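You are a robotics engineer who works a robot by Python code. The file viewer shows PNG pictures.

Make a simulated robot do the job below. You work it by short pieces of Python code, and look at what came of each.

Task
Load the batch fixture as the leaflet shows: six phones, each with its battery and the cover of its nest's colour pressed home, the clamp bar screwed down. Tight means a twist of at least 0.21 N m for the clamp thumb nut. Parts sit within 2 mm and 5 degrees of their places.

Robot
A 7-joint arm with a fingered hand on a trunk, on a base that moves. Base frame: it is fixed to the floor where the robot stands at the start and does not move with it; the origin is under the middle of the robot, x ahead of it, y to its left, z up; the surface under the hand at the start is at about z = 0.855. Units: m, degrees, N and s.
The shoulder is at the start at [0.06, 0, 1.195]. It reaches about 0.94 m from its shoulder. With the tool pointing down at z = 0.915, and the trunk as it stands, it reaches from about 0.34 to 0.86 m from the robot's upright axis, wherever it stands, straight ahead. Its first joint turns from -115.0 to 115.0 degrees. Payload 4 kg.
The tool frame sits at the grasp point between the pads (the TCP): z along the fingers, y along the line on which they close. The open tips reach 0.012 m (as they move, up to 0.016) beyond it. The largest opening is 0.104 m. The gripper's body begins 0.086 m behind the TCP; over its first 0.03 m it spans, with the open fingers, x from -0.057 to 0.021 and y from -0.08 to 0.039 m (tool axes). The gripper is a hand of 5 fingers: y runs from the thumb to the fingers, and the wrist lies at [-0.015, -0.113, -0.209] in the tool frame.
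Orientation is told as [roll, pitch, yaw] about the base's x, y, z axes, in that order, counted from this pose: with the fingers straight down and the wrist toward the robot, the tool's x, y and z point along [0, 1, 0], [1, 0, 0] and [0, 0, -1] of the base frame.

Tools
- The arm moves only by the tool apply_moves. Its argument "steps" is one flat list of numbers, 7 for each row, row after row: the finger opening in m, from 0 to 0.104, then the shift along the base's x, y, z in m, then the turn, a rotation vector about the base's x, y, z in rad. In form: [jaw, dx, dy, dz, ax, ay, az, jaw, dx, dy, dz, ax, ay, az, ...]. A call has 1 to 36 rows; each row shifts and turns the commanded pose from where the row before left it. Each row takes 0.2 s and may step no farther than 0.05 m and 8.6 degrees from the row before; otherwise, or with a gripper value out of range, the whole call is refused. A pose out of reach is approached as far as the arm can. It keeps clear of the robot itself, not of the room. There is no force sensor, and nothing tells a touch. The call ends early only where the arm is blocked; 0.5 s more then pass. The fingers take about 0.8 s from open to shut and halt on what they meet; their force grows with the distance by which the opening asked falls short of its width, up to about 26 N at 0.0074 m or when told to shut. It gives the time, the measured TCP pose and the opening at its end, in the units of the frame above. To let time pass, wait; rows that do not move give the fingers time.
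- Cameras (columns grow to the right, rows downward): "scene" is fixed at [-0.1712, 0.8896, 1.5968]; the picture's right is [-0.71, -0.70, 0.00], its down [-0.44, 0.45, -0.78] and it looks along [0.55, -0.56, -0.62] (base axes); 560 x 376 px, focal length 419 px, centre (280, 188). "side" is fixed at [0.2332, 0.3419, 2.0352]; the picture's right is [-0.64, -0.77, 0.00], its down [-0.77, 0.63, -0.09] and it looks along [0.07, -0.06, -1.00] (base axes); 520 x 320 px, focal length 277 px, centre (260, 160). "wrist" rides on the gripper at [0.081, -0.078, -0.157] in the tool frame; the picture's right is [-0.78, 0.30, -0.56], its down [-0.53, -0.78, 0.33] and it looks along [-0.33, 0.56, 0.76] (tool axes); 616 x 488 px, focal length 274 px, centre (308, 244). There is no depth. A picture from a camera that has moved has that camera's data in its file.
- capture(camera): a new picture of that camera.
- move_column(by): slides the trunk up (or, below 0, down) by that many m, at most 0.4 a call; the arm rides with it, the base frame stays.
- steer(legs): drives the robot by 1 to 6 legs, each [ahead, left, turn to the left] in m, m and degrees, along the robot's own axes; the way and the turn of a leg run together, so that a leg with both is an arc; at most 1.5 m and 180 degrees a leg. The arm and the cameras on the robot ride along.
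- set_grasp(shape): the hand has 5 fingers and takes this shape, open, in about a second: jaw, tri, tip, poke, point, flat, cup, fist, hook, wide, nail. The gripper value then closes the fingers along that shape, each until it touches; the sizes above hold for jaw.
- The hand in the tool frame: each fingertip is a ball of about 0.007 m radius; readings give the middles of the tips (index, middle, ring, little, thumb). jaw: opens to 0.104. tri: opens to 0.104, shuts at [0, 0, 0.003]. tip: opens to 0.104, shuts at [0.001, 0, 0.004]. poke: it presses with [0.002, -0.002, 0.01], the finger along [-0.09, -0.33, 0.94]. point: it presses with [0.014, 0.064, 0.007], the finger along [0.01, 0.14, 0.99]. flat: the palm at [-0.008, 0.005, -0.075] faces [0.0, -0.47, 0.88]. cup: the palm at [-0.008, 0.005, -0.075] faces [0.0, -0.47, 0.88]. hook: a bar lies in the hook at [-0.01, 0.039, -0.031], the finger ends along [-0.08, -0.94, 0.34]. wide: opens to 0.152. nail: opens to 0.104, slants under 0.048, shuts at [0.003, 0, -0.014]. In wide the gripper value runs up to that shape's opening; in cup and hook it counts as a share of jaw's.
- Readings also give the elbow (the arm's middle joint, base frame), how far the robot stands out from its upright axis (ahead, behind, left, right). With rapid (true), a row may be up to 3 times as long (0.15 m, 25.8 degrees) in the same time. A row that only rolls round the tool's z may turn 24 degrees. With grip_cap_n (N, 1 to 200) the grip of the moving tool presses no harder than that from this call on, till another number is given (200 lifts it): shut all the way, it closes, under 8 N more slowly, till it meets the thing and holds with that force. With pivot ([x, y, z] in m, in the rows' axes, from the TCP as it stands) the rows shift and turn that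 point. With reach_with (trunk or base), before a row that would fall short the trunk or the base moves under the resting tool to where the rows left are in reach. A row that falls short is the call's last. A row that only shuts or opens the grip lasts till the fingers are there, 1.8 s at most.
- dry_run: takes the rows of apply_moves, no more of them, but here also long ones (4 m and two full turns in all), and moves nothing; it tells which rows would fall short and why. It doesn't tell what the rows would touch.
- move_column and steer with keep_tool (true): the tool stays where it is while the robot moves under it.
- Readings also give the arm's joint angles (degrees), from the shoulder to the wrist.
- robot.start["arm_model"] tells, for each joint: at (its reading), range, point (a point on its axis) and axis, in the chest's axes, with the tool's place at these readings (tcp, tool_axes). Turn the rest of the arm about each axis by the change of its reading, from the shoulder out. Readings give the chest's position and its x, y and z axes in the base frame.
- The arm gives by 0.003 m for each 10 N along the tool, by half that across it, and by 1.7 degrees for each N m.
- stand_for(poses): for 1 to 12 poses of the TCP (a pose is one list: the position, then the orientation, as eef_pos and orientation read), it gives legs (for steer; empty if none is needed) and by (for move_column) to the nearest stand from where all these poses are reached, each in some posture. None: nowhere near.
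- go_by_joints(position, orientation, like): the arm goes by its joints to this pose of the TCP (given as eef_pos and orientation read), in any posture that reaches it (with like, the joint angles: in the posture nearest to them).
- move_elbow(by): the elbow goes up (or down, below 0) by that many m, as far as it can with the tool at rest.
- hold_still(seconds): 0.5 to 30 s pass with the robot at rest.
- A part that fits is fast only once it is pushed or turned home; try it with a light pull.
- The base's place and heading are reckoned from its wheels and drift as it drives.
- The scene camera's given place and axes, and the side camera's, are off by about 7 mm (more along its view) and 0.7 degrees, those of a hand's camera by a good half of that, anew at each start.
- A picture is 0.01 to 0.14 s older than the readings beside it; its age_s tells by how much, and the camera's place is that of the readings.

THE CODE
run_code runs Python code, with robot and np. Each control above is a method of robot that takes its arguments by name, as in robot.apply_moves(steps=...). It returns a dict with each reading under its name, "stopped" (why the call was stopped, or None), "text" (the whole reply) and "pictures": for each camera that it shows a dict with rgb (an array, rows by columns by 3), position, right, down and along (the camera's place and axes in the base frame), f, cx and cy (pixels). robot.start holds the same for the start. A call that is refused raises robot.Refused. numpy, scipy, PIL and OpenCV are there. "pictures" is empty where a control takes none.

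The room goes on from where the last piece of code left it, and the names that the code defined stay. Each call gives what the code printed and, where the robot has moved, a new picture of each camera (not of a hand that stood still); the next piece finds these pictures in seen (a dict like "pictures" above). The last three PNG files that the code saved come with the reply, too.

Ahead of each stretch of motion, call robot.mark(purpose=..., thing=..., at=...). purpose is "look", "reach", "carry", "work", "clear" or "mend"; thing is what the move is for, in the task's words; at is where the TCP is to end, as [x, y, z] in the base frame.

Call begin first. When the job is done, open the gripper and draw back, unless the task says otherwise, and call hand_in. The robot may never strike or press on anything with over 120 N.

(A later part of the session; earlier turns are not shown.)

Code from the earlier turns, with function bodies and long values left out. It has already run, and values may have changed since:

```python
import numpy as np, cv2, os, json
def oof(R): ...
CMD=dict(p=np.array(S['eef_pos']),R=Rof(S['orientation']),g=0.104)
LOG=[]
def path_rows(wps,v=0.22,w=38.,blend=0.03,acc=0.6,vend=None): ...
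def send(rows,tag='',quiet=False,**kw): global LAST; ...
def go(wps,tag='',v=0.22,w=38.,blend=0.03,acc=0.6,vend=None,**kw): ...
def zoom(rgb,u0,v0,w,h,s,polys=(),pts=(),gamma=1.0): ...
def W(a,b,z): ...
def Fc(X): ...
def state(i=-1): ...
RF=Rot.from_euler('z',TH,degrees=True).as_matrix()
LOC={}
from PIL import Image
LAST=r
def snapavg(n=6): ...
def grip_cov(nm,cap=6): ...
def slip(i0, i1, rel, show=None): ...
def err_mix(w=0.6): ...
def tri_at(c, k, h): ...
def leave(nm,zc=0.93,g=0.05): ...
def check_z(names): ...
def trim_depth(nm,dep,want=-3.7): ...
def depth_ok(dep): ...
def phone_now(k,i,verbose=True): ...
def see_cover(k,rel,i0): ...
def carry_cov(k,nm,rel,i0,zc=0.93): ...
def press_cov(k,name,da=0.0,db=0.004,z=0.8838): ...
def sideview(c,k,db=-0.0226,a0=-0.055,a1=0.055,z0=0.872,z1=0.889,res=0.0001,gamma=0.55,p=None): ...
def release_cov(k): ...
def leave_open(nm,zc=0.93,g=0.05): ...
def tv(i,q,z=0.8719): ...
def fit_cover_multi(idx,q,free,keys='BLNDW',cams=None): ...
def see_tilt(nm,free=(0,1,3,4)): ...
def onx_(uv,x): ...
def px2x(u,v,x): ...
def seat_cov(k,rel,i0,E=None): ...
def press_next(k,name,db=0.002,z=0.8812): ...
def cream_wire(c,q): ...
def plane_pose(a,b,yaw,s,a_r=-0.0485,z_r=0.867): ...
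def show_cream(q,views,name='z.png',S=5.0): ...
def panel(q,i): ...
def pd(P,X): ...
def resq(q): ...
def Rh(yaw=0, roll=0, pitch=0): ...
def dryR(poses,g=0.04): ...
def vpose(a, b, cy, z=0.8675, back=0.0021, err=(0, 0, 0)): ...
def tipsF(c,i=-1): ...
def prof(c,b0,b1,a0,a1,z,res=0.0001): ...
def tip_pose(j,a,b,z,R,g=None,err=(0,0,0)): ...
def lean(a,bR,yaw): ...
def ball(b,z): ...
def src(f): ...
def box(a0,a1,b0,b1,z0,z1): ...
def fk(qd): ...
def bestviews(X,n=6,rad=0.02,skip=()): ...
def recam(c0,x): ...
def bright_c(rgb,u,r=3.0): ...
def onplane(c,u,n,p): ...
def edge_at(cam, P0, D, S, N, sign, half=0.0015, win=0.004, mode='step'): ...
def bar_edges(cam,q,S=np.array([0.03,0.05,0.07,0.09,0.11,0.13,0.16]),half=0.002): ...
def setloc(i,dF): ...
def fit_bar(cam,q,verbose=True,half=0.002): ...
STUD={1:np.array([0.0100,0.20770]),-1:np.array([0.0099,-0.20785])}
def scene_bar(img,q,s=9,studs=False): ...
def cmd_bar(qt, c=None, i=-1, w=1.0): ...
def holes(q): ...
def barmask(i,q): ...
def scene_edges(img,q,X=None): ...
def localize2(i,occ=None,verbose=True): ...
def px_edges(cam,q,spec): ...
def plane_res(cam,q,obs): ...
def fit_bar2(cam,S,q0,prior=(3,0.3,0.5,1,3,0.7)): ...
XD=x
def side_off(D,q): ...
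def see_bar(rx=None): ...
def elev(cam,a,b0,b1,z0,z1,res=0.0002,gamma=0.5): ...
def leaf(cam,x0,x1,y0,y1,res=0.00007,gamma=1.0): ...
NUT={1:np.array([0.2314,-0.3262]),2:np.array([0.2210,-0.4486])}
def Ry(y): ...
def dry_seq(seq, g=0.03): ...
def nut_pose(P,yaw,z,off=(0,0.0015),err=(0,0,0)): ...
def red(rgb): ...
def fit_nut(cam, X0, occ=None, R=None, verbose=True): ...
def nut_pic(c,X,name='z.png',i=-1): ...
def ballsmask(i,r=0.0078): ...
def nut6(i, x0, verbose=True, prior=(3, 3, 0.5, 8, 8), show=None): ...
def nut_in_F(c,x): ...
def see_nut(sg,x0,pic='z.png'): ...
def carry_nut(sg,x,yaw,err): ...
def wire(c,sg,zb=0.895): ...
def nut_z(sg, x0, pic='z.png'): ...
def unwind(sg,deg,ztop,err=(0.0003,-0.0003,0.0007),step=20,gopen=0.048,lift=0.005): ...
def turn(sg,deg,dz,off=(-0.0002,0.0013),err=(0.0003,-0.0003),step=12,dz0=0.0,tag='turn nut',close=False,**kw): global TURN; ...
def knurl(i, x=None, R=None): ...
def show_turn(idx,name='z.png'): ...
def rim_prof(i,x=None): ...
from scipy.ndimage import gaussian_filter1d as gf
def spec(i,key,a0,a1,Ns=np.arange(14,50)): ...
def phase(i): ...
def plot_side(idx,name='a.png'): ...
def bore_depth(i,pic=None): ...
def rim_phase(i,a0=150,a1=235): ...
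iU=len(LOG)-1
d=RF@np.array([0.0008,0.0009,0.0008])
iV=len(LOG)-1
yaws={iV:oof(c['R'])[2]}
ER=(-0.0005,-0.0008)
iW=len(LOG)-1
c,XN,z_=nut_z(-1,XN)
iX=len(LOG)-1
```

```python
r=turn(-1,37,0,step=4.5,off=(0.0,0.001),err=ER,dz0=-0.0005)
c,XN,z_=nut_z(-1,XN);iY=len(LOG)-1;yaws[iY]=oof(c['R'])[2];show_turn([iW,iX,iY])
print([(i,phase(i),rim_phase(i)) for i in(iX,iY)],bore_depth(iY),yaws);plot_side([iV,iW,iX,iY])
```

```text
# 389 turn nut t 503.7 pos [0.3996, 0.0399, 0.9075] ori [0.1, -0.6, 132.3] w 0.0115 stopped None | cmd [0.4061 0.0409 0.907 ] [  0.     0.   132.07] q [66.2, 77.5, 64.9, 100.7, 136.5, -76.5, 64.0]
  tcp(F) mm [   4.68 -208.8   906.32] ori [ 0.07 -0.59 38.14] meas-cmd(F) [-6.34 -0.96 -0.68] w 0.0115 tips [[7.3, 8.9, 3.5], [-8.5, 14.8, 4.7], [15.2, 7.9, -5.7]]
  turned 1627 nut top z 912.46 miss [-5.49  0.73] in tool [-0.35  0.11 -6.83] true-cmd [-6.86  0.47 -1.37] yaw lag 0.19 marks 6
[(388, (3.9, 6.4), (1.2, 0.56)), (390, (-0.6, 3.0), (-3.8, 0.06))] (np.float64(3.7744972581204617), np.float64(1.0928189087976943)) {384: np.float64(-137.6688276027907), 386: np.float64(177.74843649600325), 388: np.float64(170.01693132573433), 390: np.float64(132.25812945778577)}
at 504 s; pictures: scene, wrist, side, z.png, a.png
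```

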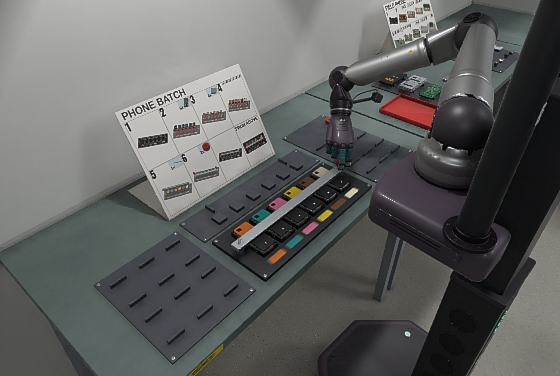

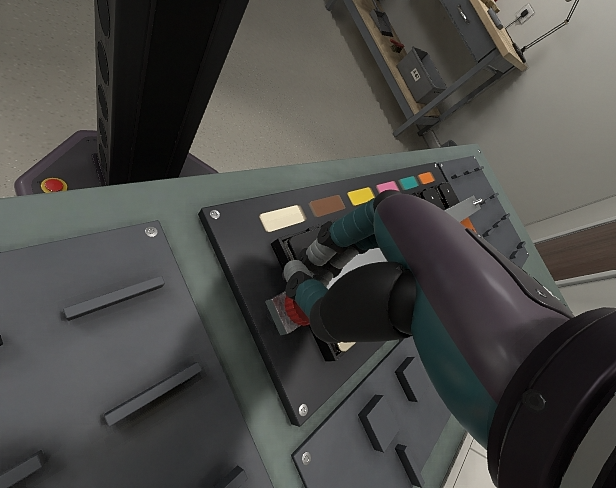

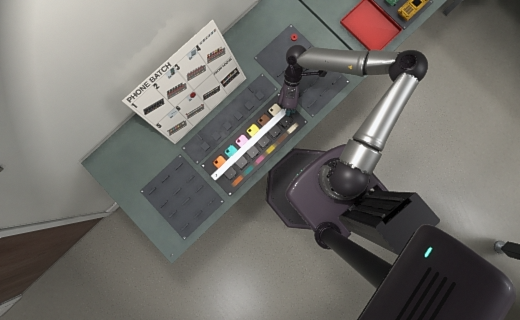

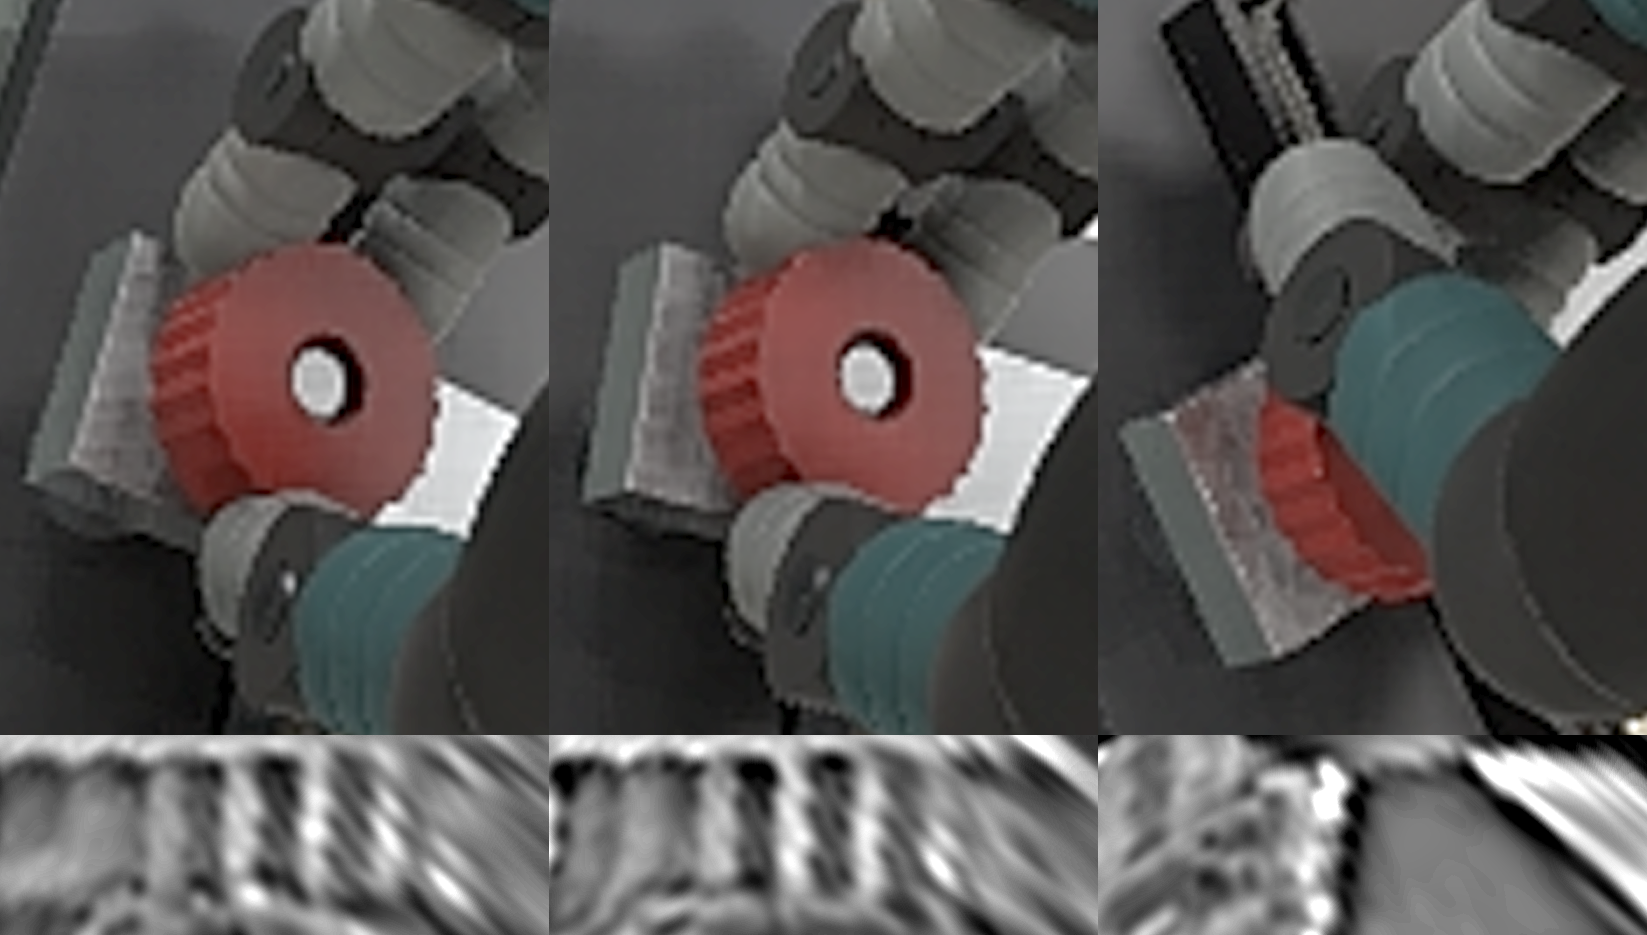

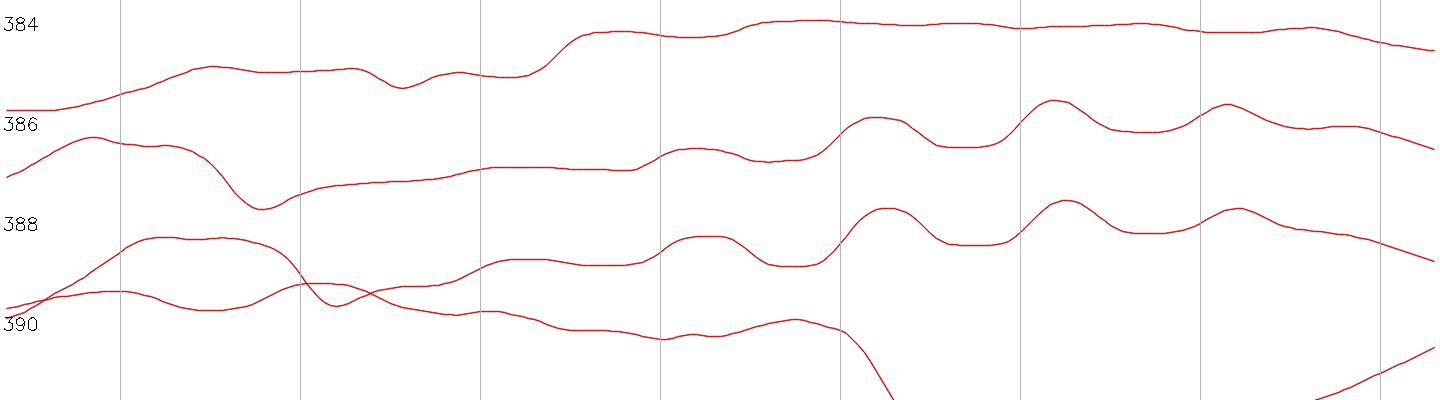

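```python
R=CMD['R'];robot.mark(purpose='mend',thing='thumb nut: free the hand',at=list(CMD['p']+R@[0.003,0.011,0]+[0,0,0.022]))
rows=[[0.008,*(R@np.array([x,y,0])*1e-3+[0,0,z*1e-3]),0,0,0] for x,y,z in((2,4,0),(1,4,2),(0,3,6),(0,0,8),(0,0,6))]
send(rows,'off the nut',grip_cap_n=12);state()
i=snapavg(4);Image.fromarray(zoom(LOG[-1]['pic']['rgb'],230,225,130,140,7,gamma=0.7)).save('z.png')
```

```text
# 391 off the nut t 505.3 pos [0.3984, 0.044, 0.927] ori [-0.3, 0.0, 132.2] w 0.0096 stopped None | cmd [0.3965 0.0471 0.929 ] [  0.     0.   132.07] q [67.5, 74.8, 67.1, 103.0, 138.2, -76.7, 65.1]
  tcp(F) mm [   3.84 -203.92  926.6 ] ori [-0.32 -0.08 38.04] meas-cmd(F) [ 1.96 -2.9  -2.4 ] w 0.0096 tips [[9.7, 10.9, 4.1], [-8.5, 10.4, 4.2], [-1.0, -12.0, 3.7]]
at 505 s; pictures: scene, wrist, side, z.png
```

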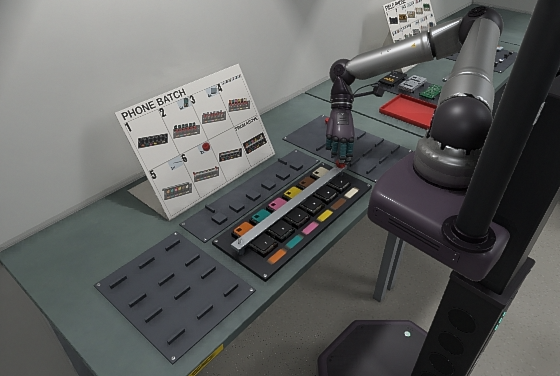

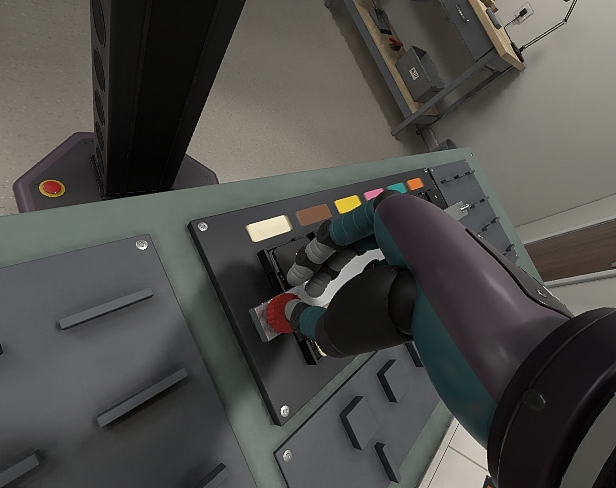

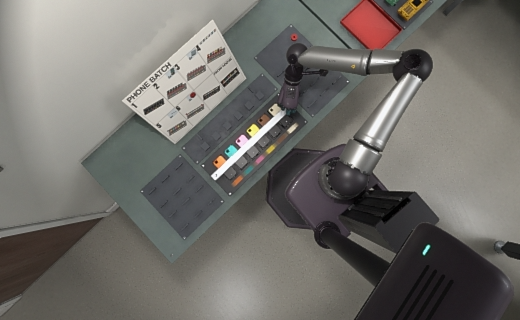

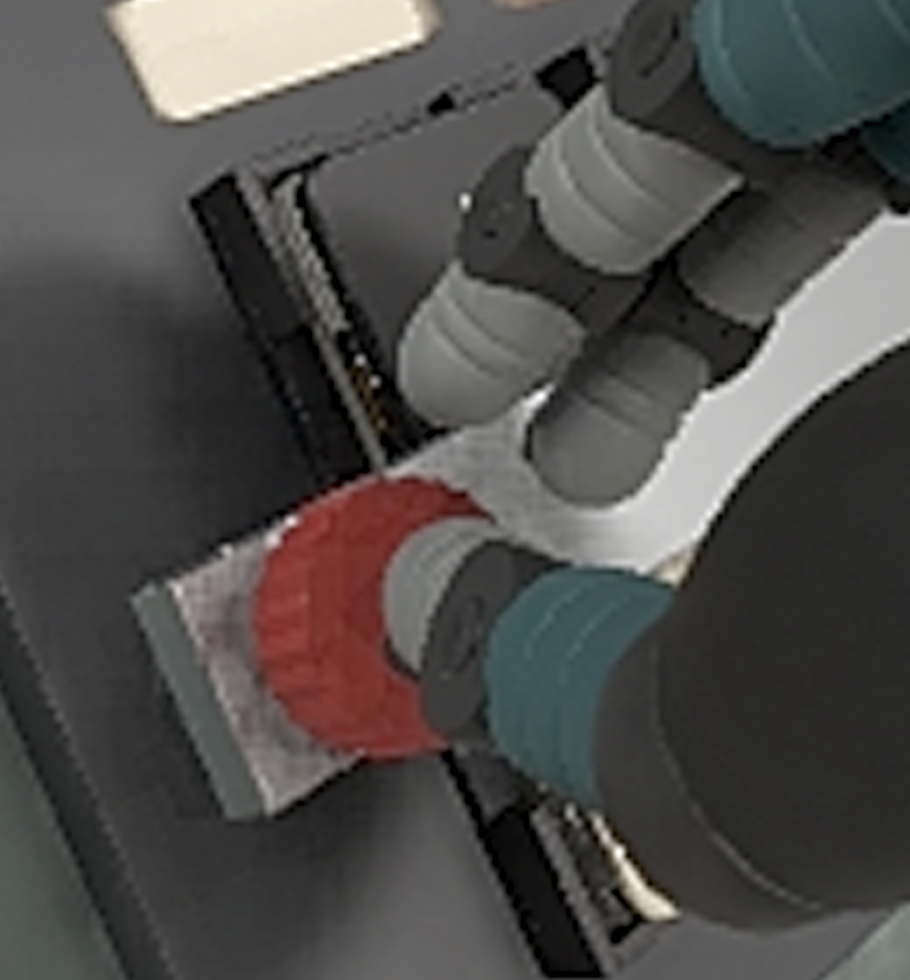

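```python
t,Rt=nut_pose(STUD[-1],200,0.9105-0.0040,off=(0,0.0010),err=(-0.0008,-0.0011,-0.0008))
robot.mark(purpose='mend',thing='thumb nut: grip anew',at=list(t))
go([(t+[0,0,0.022],Ry(175),0.046),(t+[0,0,0.008],Rt,0.046),(t,Rt,0.042)],'at nut again',v=0.06,w=40,blend=0.004,acc=0.15,vend=0.08);state()
c,x_,z_=nut_z(-1,[0,0.001,-0.004,0,0]);iZ=len(LOG)-1
def world_phase(i):
    y=oof(LOC[i]['R'])[2];return [round((p[0]-y)%15,1) for p in(phase(i),rim_phase(i))]
print(bore_depth(iZ),phase(iZ),rim_phase(iZ));print([(i,world_phase(i)) for i in(376,378,380,382,384,386,388,iZ)])
```

```text
# 393 at nut again t 508.1 pos [0.407, 0.0414, 0.9061] ori [-0.1, 0.0, -159.7] w 0.0429 stopped None | cmd [0.4067 0.0423 0.9073] [   0.    0. -160.] q [49.8, 76.3, 64.6, 103.1, 115.1, -95.9, 24.5]
  tcp(F) mm [  12.08 -207.53  906.56] ori [  -0.14    0.01 -253.79] meas-cmd(F) [ 0.42 -1.05 -0.74] w 0.0429 tips [[8.8, 28.0, 4.1], [-7.2, 28.1, 4.4], [-0.1, -28.6, 2.9]]
  turned 1627 nut top z 910.69 miss [0.18 0.31] in tool [-0.15  1.21 -4.76] true-cmd [-0.38 -0.87 -1.37] yaw lag 0.23 marks 3
(np.float64(1.9444179502072747), np.float64(0.20331232031960725)) (-0.2, 3.5) (-3.1, 0.51)
[(376, [np.float64(12.3), np.float64(7.1)]), (378, [np.float64(5.9), np.float64(2.5)]), (380, [np.float64(12.9), np.float64(9.3)]), (382, [np.float64(13.3), np.float64(9.5)]), (384, [np.float64(12.9), np.float64(9.1)]), (386, [np.float64(5.3), np.float64(1.5)]), (388, [np.float64(13.9), np.float64(11.2)]), (394, [np.float64(9.6), np.float64(6.7)])]
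at 508 s; pictures: scene, wrist, side
```

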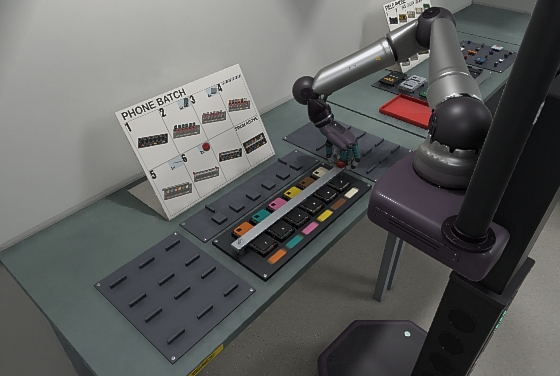

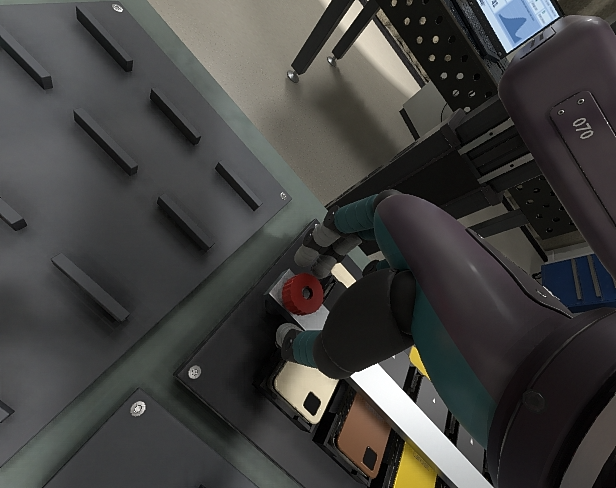

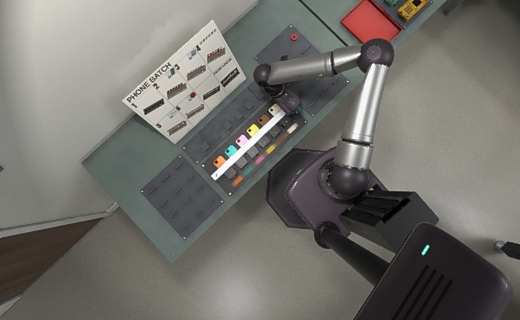

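```python
robot.mark(purpose='work',thing='screw the thumb nut tight',at=list(CMD['p']))
def twist(i,x):
    T=LOG[i]['tips'];ang=lambda j:np.degrees(np.arctan2(T[j,1]-x[1],T[j,0]-x[0]));return np.round([ang(0)-62,ang(1)-118,ang(4)+90],1)
def report(sg,iprev=None):
    global XN
    c,XN,z_=nut_z(sg,[0,0.001,-0.004,0,0]);i=len(LOG)-1;X=c['R'].T@(W(*STUD[sg],0.9105)-c['t'])
    print('  world phase',[float(v) for v in world_phase(i)],'amp',phase(i)[1],rim_phase(i)[1],'twist',twist(i,X),'depth %.2f'%bore_depth(i)[0]);return i
ER=(-0.0005,-0.0007)
send([[0.032,0,0,0.0003,0,0,0],[0.008,0,0,0,0,0,0]],'grip nut',grip_cap_n=26);state();j0=report(-1)
r=turn(-1,12,0,step=4,off=(0.0,0.001),err=ER,dz0=-0.0005);j1=report(-1)
show_turn([j0,j1])
```

```text
# 395 grip nut t 510.2 pos [0.4075, 0.0396, 0.9059] ori [-0.1, 0.1, -159.7] w 0.0213 stopped None | cmd [0.4067 0.0423 0.9076] [   0.    0. -160.] q [50.0, 76.3, 64.6, 103.0, 115.1, -95.9, 24.3]
  tcp(F) mm [  12.66 -209.05  905.67] ori [  -0.19    0.08 -253.8 ] meas-cmd(F) [ 1.   -2.58 -1.93] w 0.0213 tips [[8.2, 17.0, 2.3], [-10.0, 18.2, 4.2], [0.6, -17.0, 1.8]]
  turned 1627 nut top z 910.35 miss [0.11 0.19] in tool [-1.35  1.23 -4.56] true-cmd [-0.1  -2.12 -1.82] yaw lag 0.34 marks 3
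  world phase [10.2, 5.1] amp 3.1 0.52 twist [-3.  -0.4  5.6] depth 1.83
# 397 turn nut t 511.6 pos [0.4069, 0.0386, 0.9055] ori [-0.1, 0.0, -171.5] w 0.0198 stopped None | cmd [0.4064 0.0417 0.9071] [   0.    0. -172.] q [52.0, 77.6, 65.0, 100.7, 119.1, -94.8, 31.3]
  tcp(F) mm [  11.24 -210.53  905.34] ori [  -0.1    -0.05 -265.56] meas-cmd(F) [-0.15 -3.45 -1.76] w 0.0198 tips [[8.2, 15.0, 2.6], [-8.8, 17.8, 3.4], [-3.5, -16.5, 1.7]]
  turned 1639 nut top z 910.25 miss [-0.01 -0.01] in tool [-2.34  1.16 -4.74] true-cmd [-0.17 -3.02 -1.6 ] yaw lag 0.58 marks 4
  world phase [8.9, 6.4] amp 4.7 0.72 twist [-9.3 -6.8 -3.7] depth 1.70
at 512 s; pictures: scene, wrist, side, z.png
```

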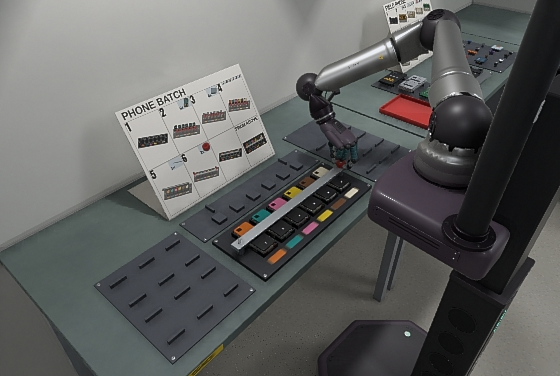

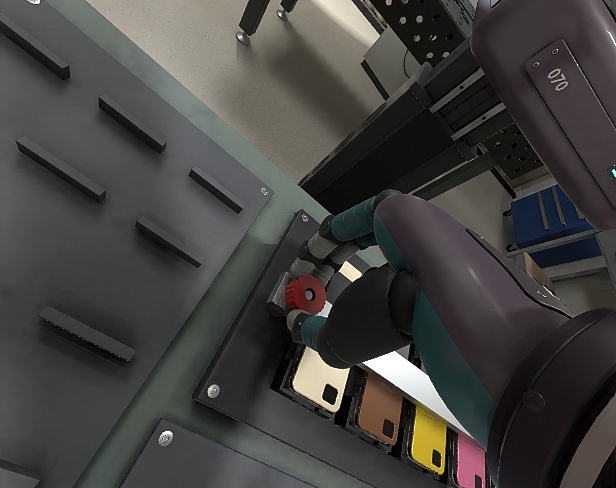

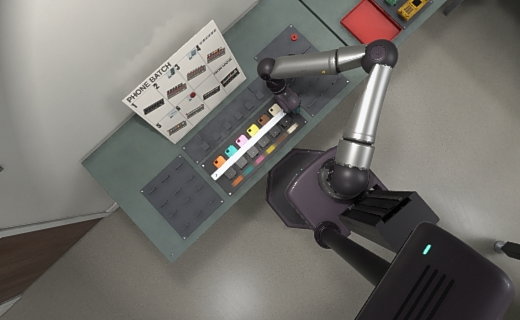

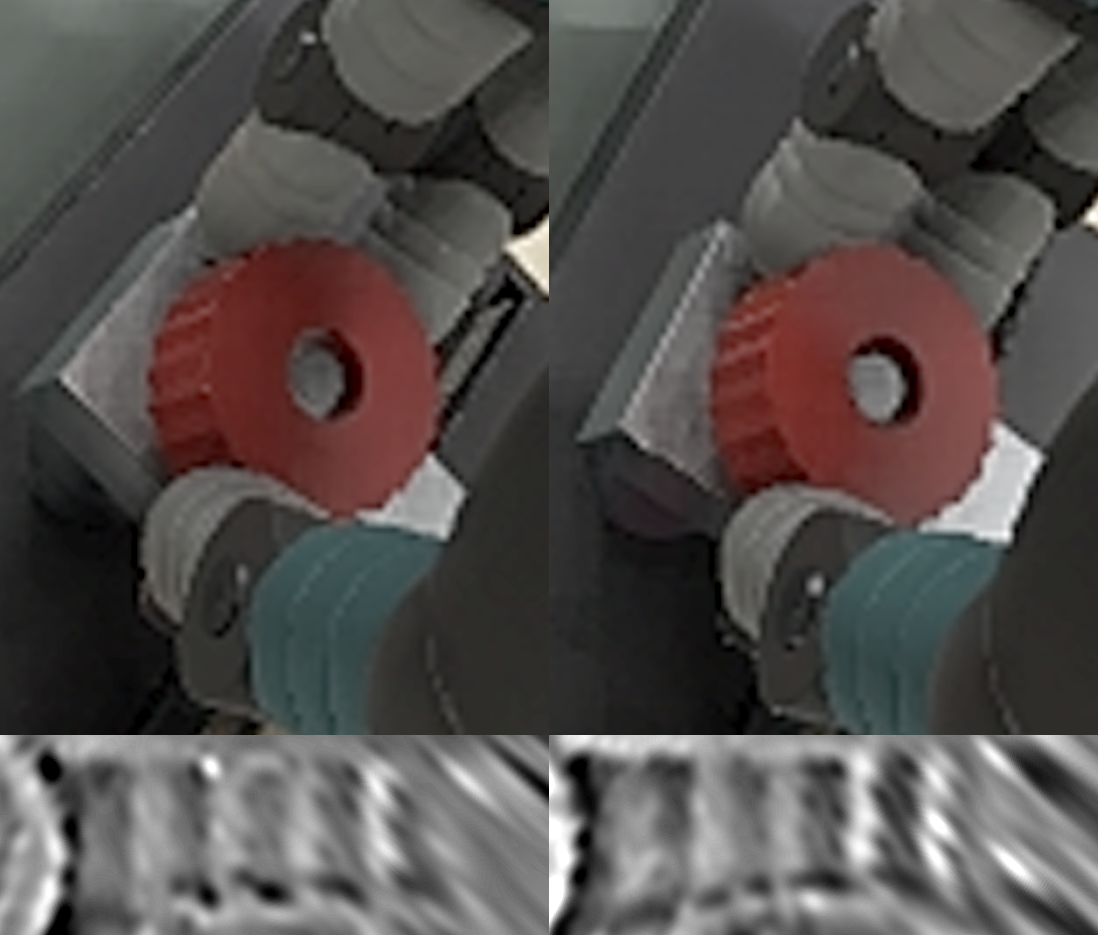

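```python
r=turn(-1,10,0,step=4,off=(0.0015,0.001),err=ER);j2=report(-1)
show_turn([j0,j1,j2])
```

```text
# 399 turn nut t 513.0 pos [0.4072, 0.0376, 0.9059] ori [0.2, -0.1, 178.6] w 0.0191 stopped None | cmd [0.4065 0.043  0.9071] [  0.   0. 178.] q [53.9, 77.7, 65.0, 99.5, 122.7, -92.7, 37.1]
  tcp(F) mm [  12.02 -211.33  905.6 ] ori [ 0.11 -0.06 84.48] meas-cmd(F) [ 0.47 -5.57 -1.5 ] w 0.0191 tips [[8.2, 13.4, 2.6], [-7.8, 18.7, 3.9], [-3.5, -16.5, 1.7]]
  turned 1649 nut top z 908.27 miss [-1.41 -1.12] in tool [-2.13  2.47 -2.92] true-cmd [-0.81 -5.57 -1.74] yaw lag 0.65 marks 4
  world phase [6.4, 6.5] amp 4.8 0.23 twist [-15.4 -13.8  -0.4] depth 0.32
at 513 s; pictures: scene, wrist, side, z.png
```

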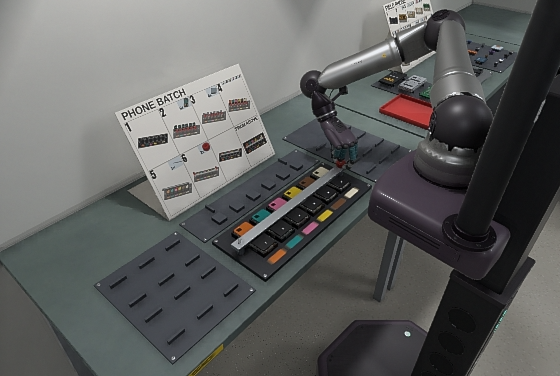

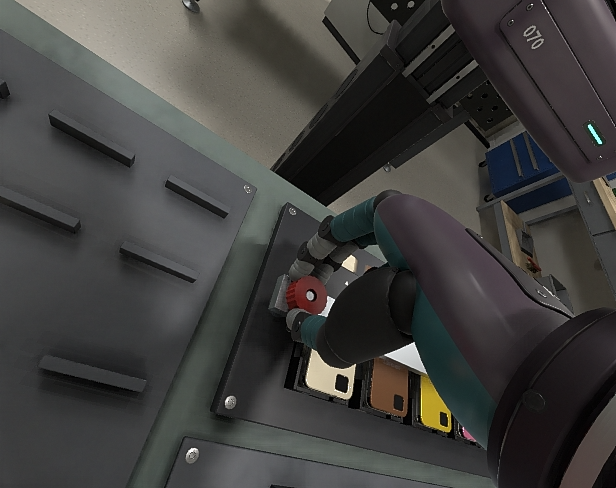

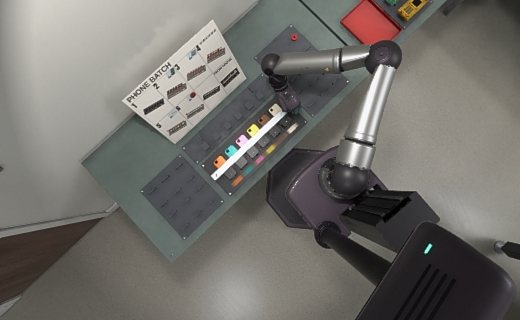

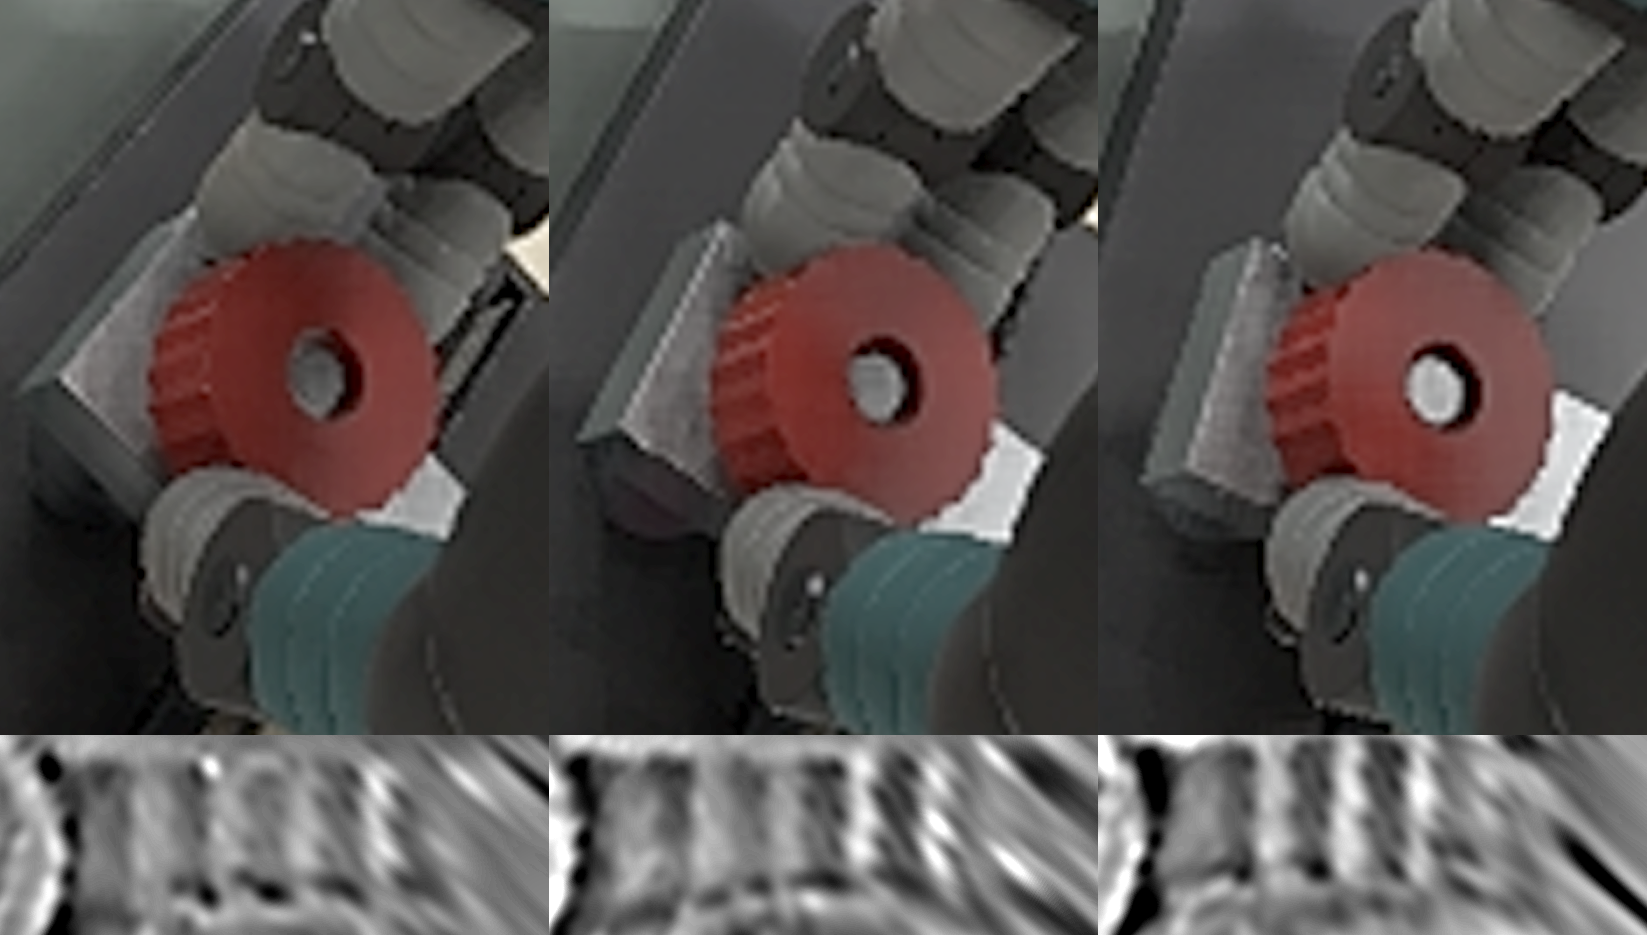

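```python
def nut_x(i,sg):
    c=LOC[i];X=c['R'].T@(W(*STUD[sg],0.9105)-c['t']);return nut6(i,np.r_[X,0,0],prior=(3,3,0.01,0.5,0.5),verbose=False)
def wphase(i,sg):
    x=nut_x(i,sg);an,o=rim_prof(i,x);y=oof(LOC[i]['R'])[2];out=[]
    for key,a0,a1 in(('side',-52,18),('rim',150,235)):
        v=o[key]-gf(o[key],16,mode='wrap');m=((an-a0)%360)<=((a1-a0)%360);w=np.zeros_like(an);idx=np.argsort((an-a0)%360)[:m.sum()];w[idx]=np.hanning(m.sum())
        F_=(v*w*np.exp(-24j*np.radians(an))).sum()/w.sum();out+=[round(float((-np.degrees(np.angle(F_))/24-y)%15),1),round(float(abs(F_)),1)]
    return out,twist(i,x),(x[:3]*1e3).round(2)
for i in(384,386,388,394,j0,j1,j2): print(i,wphase(i,-1))
```

```text
384 ([12.5, 0.7, 9.1, 0.8], array([ 0.2,  0.8, -3.7]), array([ 0.3 ,  0.61, -4.45]))
386 ([5.3, 5.5, 1.4, 0.4], array([-13.5,  -0.6, -15.4]), array([-1.59,  1.11, -4.37]))
388 ([13.8, 6.3, 11.3, 0.6], array([-8.8,  0.8, -8.4]), array([-1.21,  1.34, -4.64]))
394 ([9.3, 3.5, 6.8, 0.5], array([  9.3, -13.4,   0.2]), array([-0.23,  1.3 , -4.57]))
396 ([9.7, 3.1, 5.3, 0.5], array([-2.9, -0.8,  5.8]), array([-1.25,  1.19, -4.72]))
398 ([8.5, 4.6, 6.6, 0.7], array([-8.9, -6.6, -4.1]), array([-2.24,  1.1 , -4.99]))
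400 ([9.4, 5.6, 6.4, 0.4], array([-15.1, -14.1,  -0.3]), array([-3.42,  1.  , -5.15]))
at 513 s; pictures: none, as the robot has not moved
```

```python
for i in range(350,len(LOG)):
    L=LOG[i]
    print(i,L.get('tag'),np.round(Fc(L['cmd_p'])*1e3,1), [k for k in L.keys()] if i==350 else '', np.round(L['r']['joints'],0) if 'r' in L and 'joints' in L['r'] else '')
print({k:(v if not isinstance(v,(dict,)) else '...') for k,v in LOG[-1].items()})
```

```text
350 snap [   8.9 -208.4  907.2] ['tag', 'pic', 'pos', 'ori', 'tips', 'w', 'cmd_p', 'cmd_R', 'q'] 
351 turn nut [  10.  -206.4  907.6]  
352 snap [  10.  -206.4  907.6]  
353 turn nut [   8.9 -208.8  906.6]  
354 snap [   8.9 -208.8  906.6]  
355 turn nut [   8.2 -207.5  907.4]  
356 snap [   8.2 -207.5  907.4]  
357 swing back [  10.8 -207.1  910.5]  
358 snap [  10.8 -207.1  910.5]  
359 turn nut [   8.3 -207.8  908.3]  
360 snap [   8.3 -207.8  908.3]  
361 swing back [  10.7 -206.9  909.2]  
362 snap [  10.7 -206.9  909.2]  
363 grip nut [  10.7 -206.9  910. ]  
364 snap [  10.7 -206.9  910. ]  
365 turn nut [   8.3 -207.4  909.1]  
366 snap [   8.3 -207.4  909.1]  
367 turn nut [   9.3 -206.3  907.7]  
368 snap [   9.3 -206.3  907.7]  
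369 turn nut [   9.8 -206.2  907.7]  
370 snap [   9.8 -206.2  907.7]  
371 turn nut [  10.9 -207.2  907.4]  
372 snap [  10.9 -207.2  907.4]  
373 turn nut [  10.9 -207.4  907.4]  
374 snap [  10.9 -207.4  907.4]  
375 turn nut [   9.7 -208.6  906.5]  
376 snap [   9.7 -208.6  906.5]  
377 turn nut [   8.5 -208.1  906.3]  
378 snap [   8.5 -208.1  906.3]  
379 turn nut [   8.4 -207.7  906.3]  
380 snap [   8.4 -207.7  906.3]  
381 swing back [  10.6 -206.7  907.2]  
382 snap [  10.6 -206.7  907.2]  
383 grip nut [  11.4 -205.8  908. ]  
384 snap [  11.4 -205.8  908. ]  
385 turn nut [  11.4 -207.2  907.5]  
386 snap [  11.4 -207.2  907.5]  
387 turn nut [  11.4 -207.3  907.5]  
388 snap [  11.4 -207.3  907.5]  
389 turn nut [  11.  -207.8  907. ]  
390 snap [  11.  -207.8  907. ]  
391 off the nut [   1.9 -201.   929. ]  
392 snap [   1.9 -201.   929. ]  
393 at nut again [  11.7 -206.5  907.3]  
394 snap [  11.7 -206.5  907.3]  
395 grip nut [  11.7 -206.5  907.6]  
396 snap [  11.7 -206.5  907.6]  
397 turn nut [  11.4 -207.1  907.1]  
398 snap [  11.4 -207.1  907.1]  
399 turn nut [  11.6 -205.8  907.1]  
400 snap [  11.6 -205.8  907.1]  
{'tag': 'snap', 'pic': '...', 'pos': array([0.4072, 0.0376, 0.9059]), 'ori': array([  0.2,  -0.1, 178.6]), 'tips': array([[ 0.0082,  0.0134,  0.0026],
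       [-0.0078,  0.0187,  0.0039],
       [-0.0255, -0.0035, -0.0656],
       [-0.0367, -0.0047, -0.0707],
       [-0.0035, -0.0165,  0.0017]]), 'w': 0.0191, 'cmd_p': array([0.4065, 0.043 , 0.9071]), 'cmd_R': array([[-0.0349, -0.9994, -0.    ],
       [-0.9994,  0.0349,  0.    ],
       [ 0.    , -0.    , -1.    ]]), 'q': [53.9, 77.7, 65.0, 99.5, 122.7, -92.7, 37.1]}
at 513 s; pictures: none, as the robot has not moved
```

```python
for i in range(318,len(LOG)):
    L=LOG[i]
    if L['tag']!='snap': print(i,L.get('tag'),np.round(Fc(L['cmd_p'])*1e3,1), oof(L['cmd_R']).round(1), L['q'], L['w'])
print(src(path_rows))
print(robot.start['arm_model'])
Image.fromarray(seen['scene']['rgb']).resize((1120,752)).save('s.png')
```

```text
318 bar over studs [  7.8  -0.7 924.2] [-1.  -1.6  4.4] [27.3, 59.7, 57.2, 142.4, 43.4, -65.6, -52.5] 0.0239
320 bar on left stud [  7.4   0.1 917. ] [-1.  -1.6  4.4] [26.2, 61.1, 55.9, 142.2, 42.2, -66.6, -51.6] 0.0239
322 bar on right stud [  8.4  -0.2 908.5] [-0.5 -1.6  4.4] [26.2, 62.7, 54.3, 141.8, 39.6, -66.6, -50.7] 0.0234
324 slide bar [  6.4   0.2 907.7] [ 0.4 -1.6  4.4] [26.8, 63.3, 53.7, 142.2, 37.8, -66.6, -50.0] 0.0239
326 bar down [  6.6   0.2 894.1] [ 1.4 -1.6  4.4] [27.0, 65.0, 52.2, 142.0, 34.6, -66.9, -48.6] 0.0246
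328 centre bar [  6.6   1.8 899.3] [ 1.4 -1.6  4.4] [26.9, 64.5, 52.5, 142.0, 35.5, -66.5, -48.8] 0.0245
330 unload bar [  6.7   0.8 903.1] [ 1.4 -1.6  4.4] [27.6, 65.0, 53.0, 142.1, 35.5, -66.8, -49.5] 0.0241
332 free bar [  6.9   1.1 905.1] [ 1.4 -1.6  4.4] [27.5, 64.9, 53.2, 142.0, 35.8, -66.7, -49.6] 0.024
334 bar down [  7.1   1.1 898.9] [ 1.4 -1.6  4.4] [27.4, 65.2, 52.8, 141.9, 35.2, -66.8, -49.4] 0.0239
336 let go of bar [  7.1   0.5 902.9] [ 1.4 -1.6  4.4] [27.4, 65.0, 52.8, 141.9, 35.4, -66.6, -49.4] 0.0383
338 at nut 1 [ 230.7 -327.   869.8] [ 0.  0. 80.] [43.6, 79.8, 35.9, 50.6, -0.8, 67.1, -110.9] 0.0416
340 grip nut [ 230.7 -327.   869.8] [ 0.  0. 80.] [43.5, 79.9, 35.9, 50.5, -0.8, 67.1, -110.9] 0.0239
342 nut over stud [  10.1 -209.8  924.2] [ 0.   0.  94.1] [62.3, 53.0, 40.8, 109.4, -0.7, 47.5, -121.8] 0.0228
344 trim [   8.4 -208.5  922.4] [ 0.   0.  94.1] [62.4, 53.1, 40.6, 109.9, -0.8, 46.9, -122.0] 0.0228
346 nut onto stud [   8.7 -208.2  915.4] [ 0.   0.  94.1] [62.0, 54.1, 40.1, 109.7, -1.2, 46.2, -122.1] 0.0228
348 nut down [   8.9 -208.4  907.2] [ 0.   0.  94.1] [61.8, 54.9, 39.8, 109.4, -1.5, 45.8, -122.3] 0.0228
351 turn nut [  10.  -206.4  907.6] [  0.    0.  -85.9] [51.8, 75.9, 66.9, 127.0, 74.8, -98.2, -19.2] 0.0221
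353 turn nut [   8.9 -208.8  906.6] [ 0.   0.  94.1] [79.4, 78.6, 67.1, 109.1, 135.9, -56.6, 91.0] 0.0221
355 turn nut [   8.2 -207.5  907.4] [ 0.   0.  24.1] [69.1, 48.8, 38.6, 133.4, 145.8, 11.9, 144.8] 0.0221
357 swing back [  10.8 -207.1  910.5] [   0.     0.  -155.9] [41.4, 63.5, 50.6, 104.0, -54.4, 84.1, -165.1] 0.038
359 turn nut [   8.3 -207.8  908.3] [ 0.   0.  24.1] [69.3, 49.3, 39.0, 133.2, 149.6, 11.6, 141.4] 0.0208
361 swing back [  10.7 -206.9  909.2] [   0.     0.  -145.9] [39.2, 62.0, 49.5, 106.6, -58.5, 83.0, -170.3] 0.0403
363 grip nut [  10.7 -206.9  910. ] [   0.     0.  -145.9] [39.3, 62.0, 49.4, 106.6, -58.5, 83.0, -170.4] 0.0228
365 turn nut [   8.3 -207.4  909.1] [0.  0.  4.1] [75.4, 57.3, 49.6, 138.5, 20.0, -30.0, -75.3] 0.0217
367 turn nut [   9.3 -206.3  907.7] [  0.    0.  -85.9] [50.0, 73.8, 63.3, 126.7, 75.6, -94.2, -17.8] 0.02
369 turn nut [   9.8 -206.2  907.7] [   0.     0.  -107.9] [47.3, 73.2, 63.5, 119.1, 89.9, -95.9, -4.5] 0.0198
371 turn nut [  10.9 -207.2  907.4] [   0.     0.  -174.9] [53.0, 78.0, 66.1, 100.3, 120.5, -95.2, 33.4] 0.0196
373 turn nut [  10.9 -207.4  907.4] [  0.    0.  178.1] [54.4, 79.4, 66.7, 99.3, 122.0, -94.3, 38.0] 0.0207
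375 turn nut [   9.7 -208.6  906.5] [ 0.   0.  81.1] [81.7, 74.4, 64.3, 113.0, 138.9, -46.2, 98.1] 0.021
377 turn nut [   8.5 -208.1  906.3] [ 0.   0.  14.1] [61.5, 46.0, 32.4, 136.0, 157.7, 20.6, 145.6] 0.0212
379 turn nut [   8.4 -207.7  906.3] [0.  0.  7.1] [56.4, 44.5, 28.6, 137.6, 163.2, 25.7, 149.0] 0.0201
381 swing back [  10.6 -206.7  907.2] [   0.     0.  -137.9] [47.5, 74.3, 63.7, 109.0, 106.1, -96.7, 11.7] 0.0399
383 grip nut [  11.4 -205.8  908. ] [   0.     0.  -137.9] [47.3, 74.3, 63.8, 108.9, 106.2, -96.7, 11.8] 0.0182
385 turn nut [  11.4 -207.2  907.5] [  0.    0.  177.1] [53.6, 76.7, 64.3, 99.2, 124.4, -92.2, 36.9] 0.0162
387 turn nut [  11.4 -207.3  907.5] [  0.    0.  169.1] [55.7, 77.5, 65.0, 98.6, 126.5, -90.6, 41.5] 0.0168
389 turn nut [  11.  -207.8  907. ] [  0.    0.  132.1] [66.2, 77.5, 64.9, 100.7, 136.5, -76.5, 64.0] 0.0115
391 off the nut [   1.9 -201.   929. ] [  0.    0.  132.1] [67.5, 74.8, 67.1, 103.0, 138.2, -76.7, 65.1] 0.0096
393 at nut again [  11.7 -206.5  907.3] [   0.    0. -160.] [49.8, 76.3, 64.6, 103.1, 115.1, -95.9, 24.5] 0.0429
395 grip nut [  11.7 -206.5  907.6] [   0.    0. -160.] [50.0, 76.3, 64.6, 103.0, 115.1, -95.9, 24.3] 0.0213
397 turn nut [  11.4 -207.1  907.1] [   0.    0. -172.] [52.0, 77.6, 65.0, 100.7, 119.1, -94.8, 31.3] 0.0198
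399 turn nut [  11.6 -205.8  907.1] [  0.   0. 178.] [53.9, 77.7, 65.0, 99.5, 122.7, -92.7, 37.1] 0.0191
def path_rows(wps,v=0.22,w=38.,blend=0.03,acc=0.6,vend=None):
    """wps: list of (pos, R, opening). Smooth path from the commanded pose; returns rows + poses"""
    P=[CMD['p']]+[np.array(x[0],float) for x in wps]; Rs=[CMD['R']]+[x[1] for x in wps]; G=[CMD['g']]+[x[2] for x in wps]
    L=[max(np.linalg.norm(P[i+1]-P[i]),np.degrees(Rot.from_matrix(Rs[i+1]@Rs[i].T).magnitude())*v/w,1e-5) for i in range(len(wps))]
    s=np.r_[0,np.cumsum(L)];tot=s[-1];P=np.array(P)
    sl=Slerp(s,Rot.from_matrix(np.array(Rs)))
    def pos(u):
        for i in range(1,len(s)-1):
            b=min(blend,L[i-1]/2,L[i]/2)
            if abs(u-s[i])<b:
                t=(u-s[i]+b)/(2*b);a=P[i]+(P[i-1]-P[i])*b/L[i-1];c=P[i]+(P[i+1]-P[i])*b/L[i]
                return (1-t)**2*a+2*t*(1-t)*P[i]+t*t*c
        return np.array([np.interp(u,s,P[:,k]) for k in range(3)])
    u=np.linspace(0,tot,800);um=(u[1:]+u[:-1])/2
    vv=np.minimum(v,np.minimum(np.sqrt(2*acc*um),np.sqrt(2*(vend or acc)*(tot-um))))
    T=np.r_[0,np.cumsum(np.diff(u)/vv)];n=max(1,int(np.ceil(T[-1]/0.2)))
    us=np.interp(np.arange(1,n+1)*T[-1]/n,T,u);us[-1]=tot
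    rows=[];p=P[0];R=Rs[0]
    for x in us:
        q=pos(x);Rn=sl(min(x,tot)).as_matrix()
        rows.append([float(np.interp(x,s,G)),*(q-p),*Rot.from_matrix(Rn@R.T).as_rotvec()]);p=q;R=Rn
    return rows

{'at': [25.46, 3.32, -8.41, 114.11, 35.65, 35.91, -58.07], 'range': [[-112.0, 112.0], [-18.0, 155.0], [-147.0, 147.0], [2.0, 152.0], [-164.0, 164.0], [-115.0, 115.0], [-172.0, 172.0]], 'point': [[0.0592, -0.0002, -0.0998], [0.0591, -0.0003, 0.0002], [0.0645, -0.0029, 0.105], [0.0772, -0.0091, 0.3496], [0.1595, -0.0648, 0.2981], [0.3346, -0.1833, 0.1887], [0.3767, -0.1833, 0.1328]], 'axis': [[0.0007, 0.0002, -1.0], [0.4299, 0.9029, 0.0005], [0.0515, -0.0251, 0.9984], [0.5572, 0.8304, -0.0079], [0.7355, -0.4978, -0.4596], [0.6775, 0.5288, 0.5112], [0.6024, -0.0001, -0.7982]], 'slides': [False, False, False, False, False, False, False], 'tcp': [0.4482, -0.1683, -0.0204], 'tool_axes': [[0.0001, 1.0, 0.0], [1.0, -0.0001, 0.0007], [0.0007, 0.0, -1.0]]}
at 513 s; pictures: s.png
```

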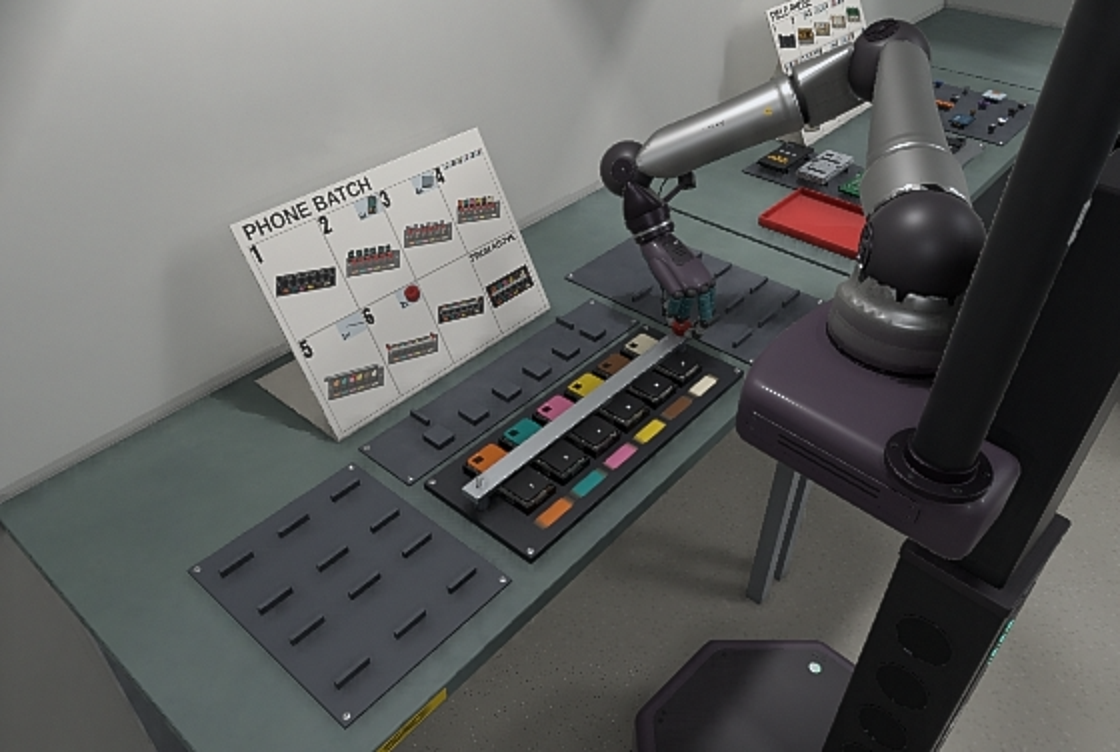

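```python
print(LAST['text'][:1500])
p0=CMD['p'].copy()
N2=W(*NUT[2],0.8708);SL=W(*STUD[1],0.925)
print(N2,SL)
for Y in (-90,-60,-30,0,30,60):
    seq=[(p0+[0,0,0.03],-182),((p0+N2)/2*[1,1,0]+[0,0,0.94],(-182+Y)/2),(N2+[0,0,0.04],Y),(N2,Y),(N2+[0,0,0.06],Y),((N2+SL)/2*[1,1,0]+[0,0,0.95],(Y+95)/2),(SL,95)]
    print(Y,dry_seq(seq)[:400])
c=recam(seen['side'],XD) if isinstance(seen['side'],dict) else None
```

```text
t: 513.0
eef_pos: [0.4072, 0.0376, 0.9059]
orientation: [0.2, -0.1, 178.6]
gripper_width: 0.0191
shape: tri
fingertips: [[0.0082, 0.0134, 0.0026], [-0.0078, 0.0187, 0.0039], [-0.0255, -0.0035, -0.0656], [-0.0367, -0.0047, -0.0707], [-0.0035, -0.0165, 0.0017]]
joint angles: [53.9, 77.7, 65.0, 99.5, 122.7, -92.7, 37.1]
elbow: [0.2814, -0.1527, 1.2732]
joints allow a turn about the tool's z of: [180.0, -360.0]
trunk travel left (down, up): [-0.775, 0.215]
robot x, y, heading: [0.019, 0.1198, -0.1]
stands out: [0.567, 0.276, 0.276, 0.362]
chest position: [0.0225, 0.1208, 1.1967]
chest axes: [[1.0, -0.0002, -0.0017], [0.0002, 1.0, 0.0015], [0.0017, -0.0015, 1.0]]
[ 0.6326 -0.1844  0.8708] [0.3756 0.4553 0.925 ]
-90 every row is in reach
fingertips at the last pose, as now bent (base frame): [[0.366, 0.467, 0.921], [0.383, 0.473, 0.92], [0.401, 0.452, 0.99], [0.413, 0.452, 0.995], [0.381, 0.437, 0.922]]
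-60 every row is in reach
fingertips at the last pose, as now bent (base frame): [[0.366, 0.467, 0.921], [0.383, 0.473, 0.92], [0.401, 0.452, 0.99], [0.413, 0.452, 0.995], [0.381, 0.437, 0.922]]
-30 every row is in reach
fingertips at the last pose, as now bent (base frame): [[0.366, 0.467, 0.921], [0.383, 0.473, 0.92], [0.401, 0.452, 0.99], [0.413, 0.452, 0.995], [0.381, 0.437, 0.922]]
0 every row is in reach
fingertips at the last pose, as now bent (base frame): [[0.366, 0.467, 0.921], [0.383, 0.473, 0.92], [0.401, 0.452, 0.99], [0.413, 0.452, 0.995], [0.381, 0.437, 0.922]]
30 every row is in reach
fingertips at the last pose, as now bent (base frame): [[0.366, 0.467, 0.921], [0.383, 0.473, 0.92], [0.401, 0.452, 0.99], [0.413, 0.452, 0.995], [0.381, 0.437, 0.922]]
60 every row is in reach
fingertips at the last pose, as now bent (base frame): [[0.366, 0.467, 0.921], [0.383, 0.473, 0.92], [0.401, 0.452, 0.99], [0.413, 0.452, 0.995], [0.381, 0.437, 0.922]]
at 513 s; pictures: scene, wrist, side
```

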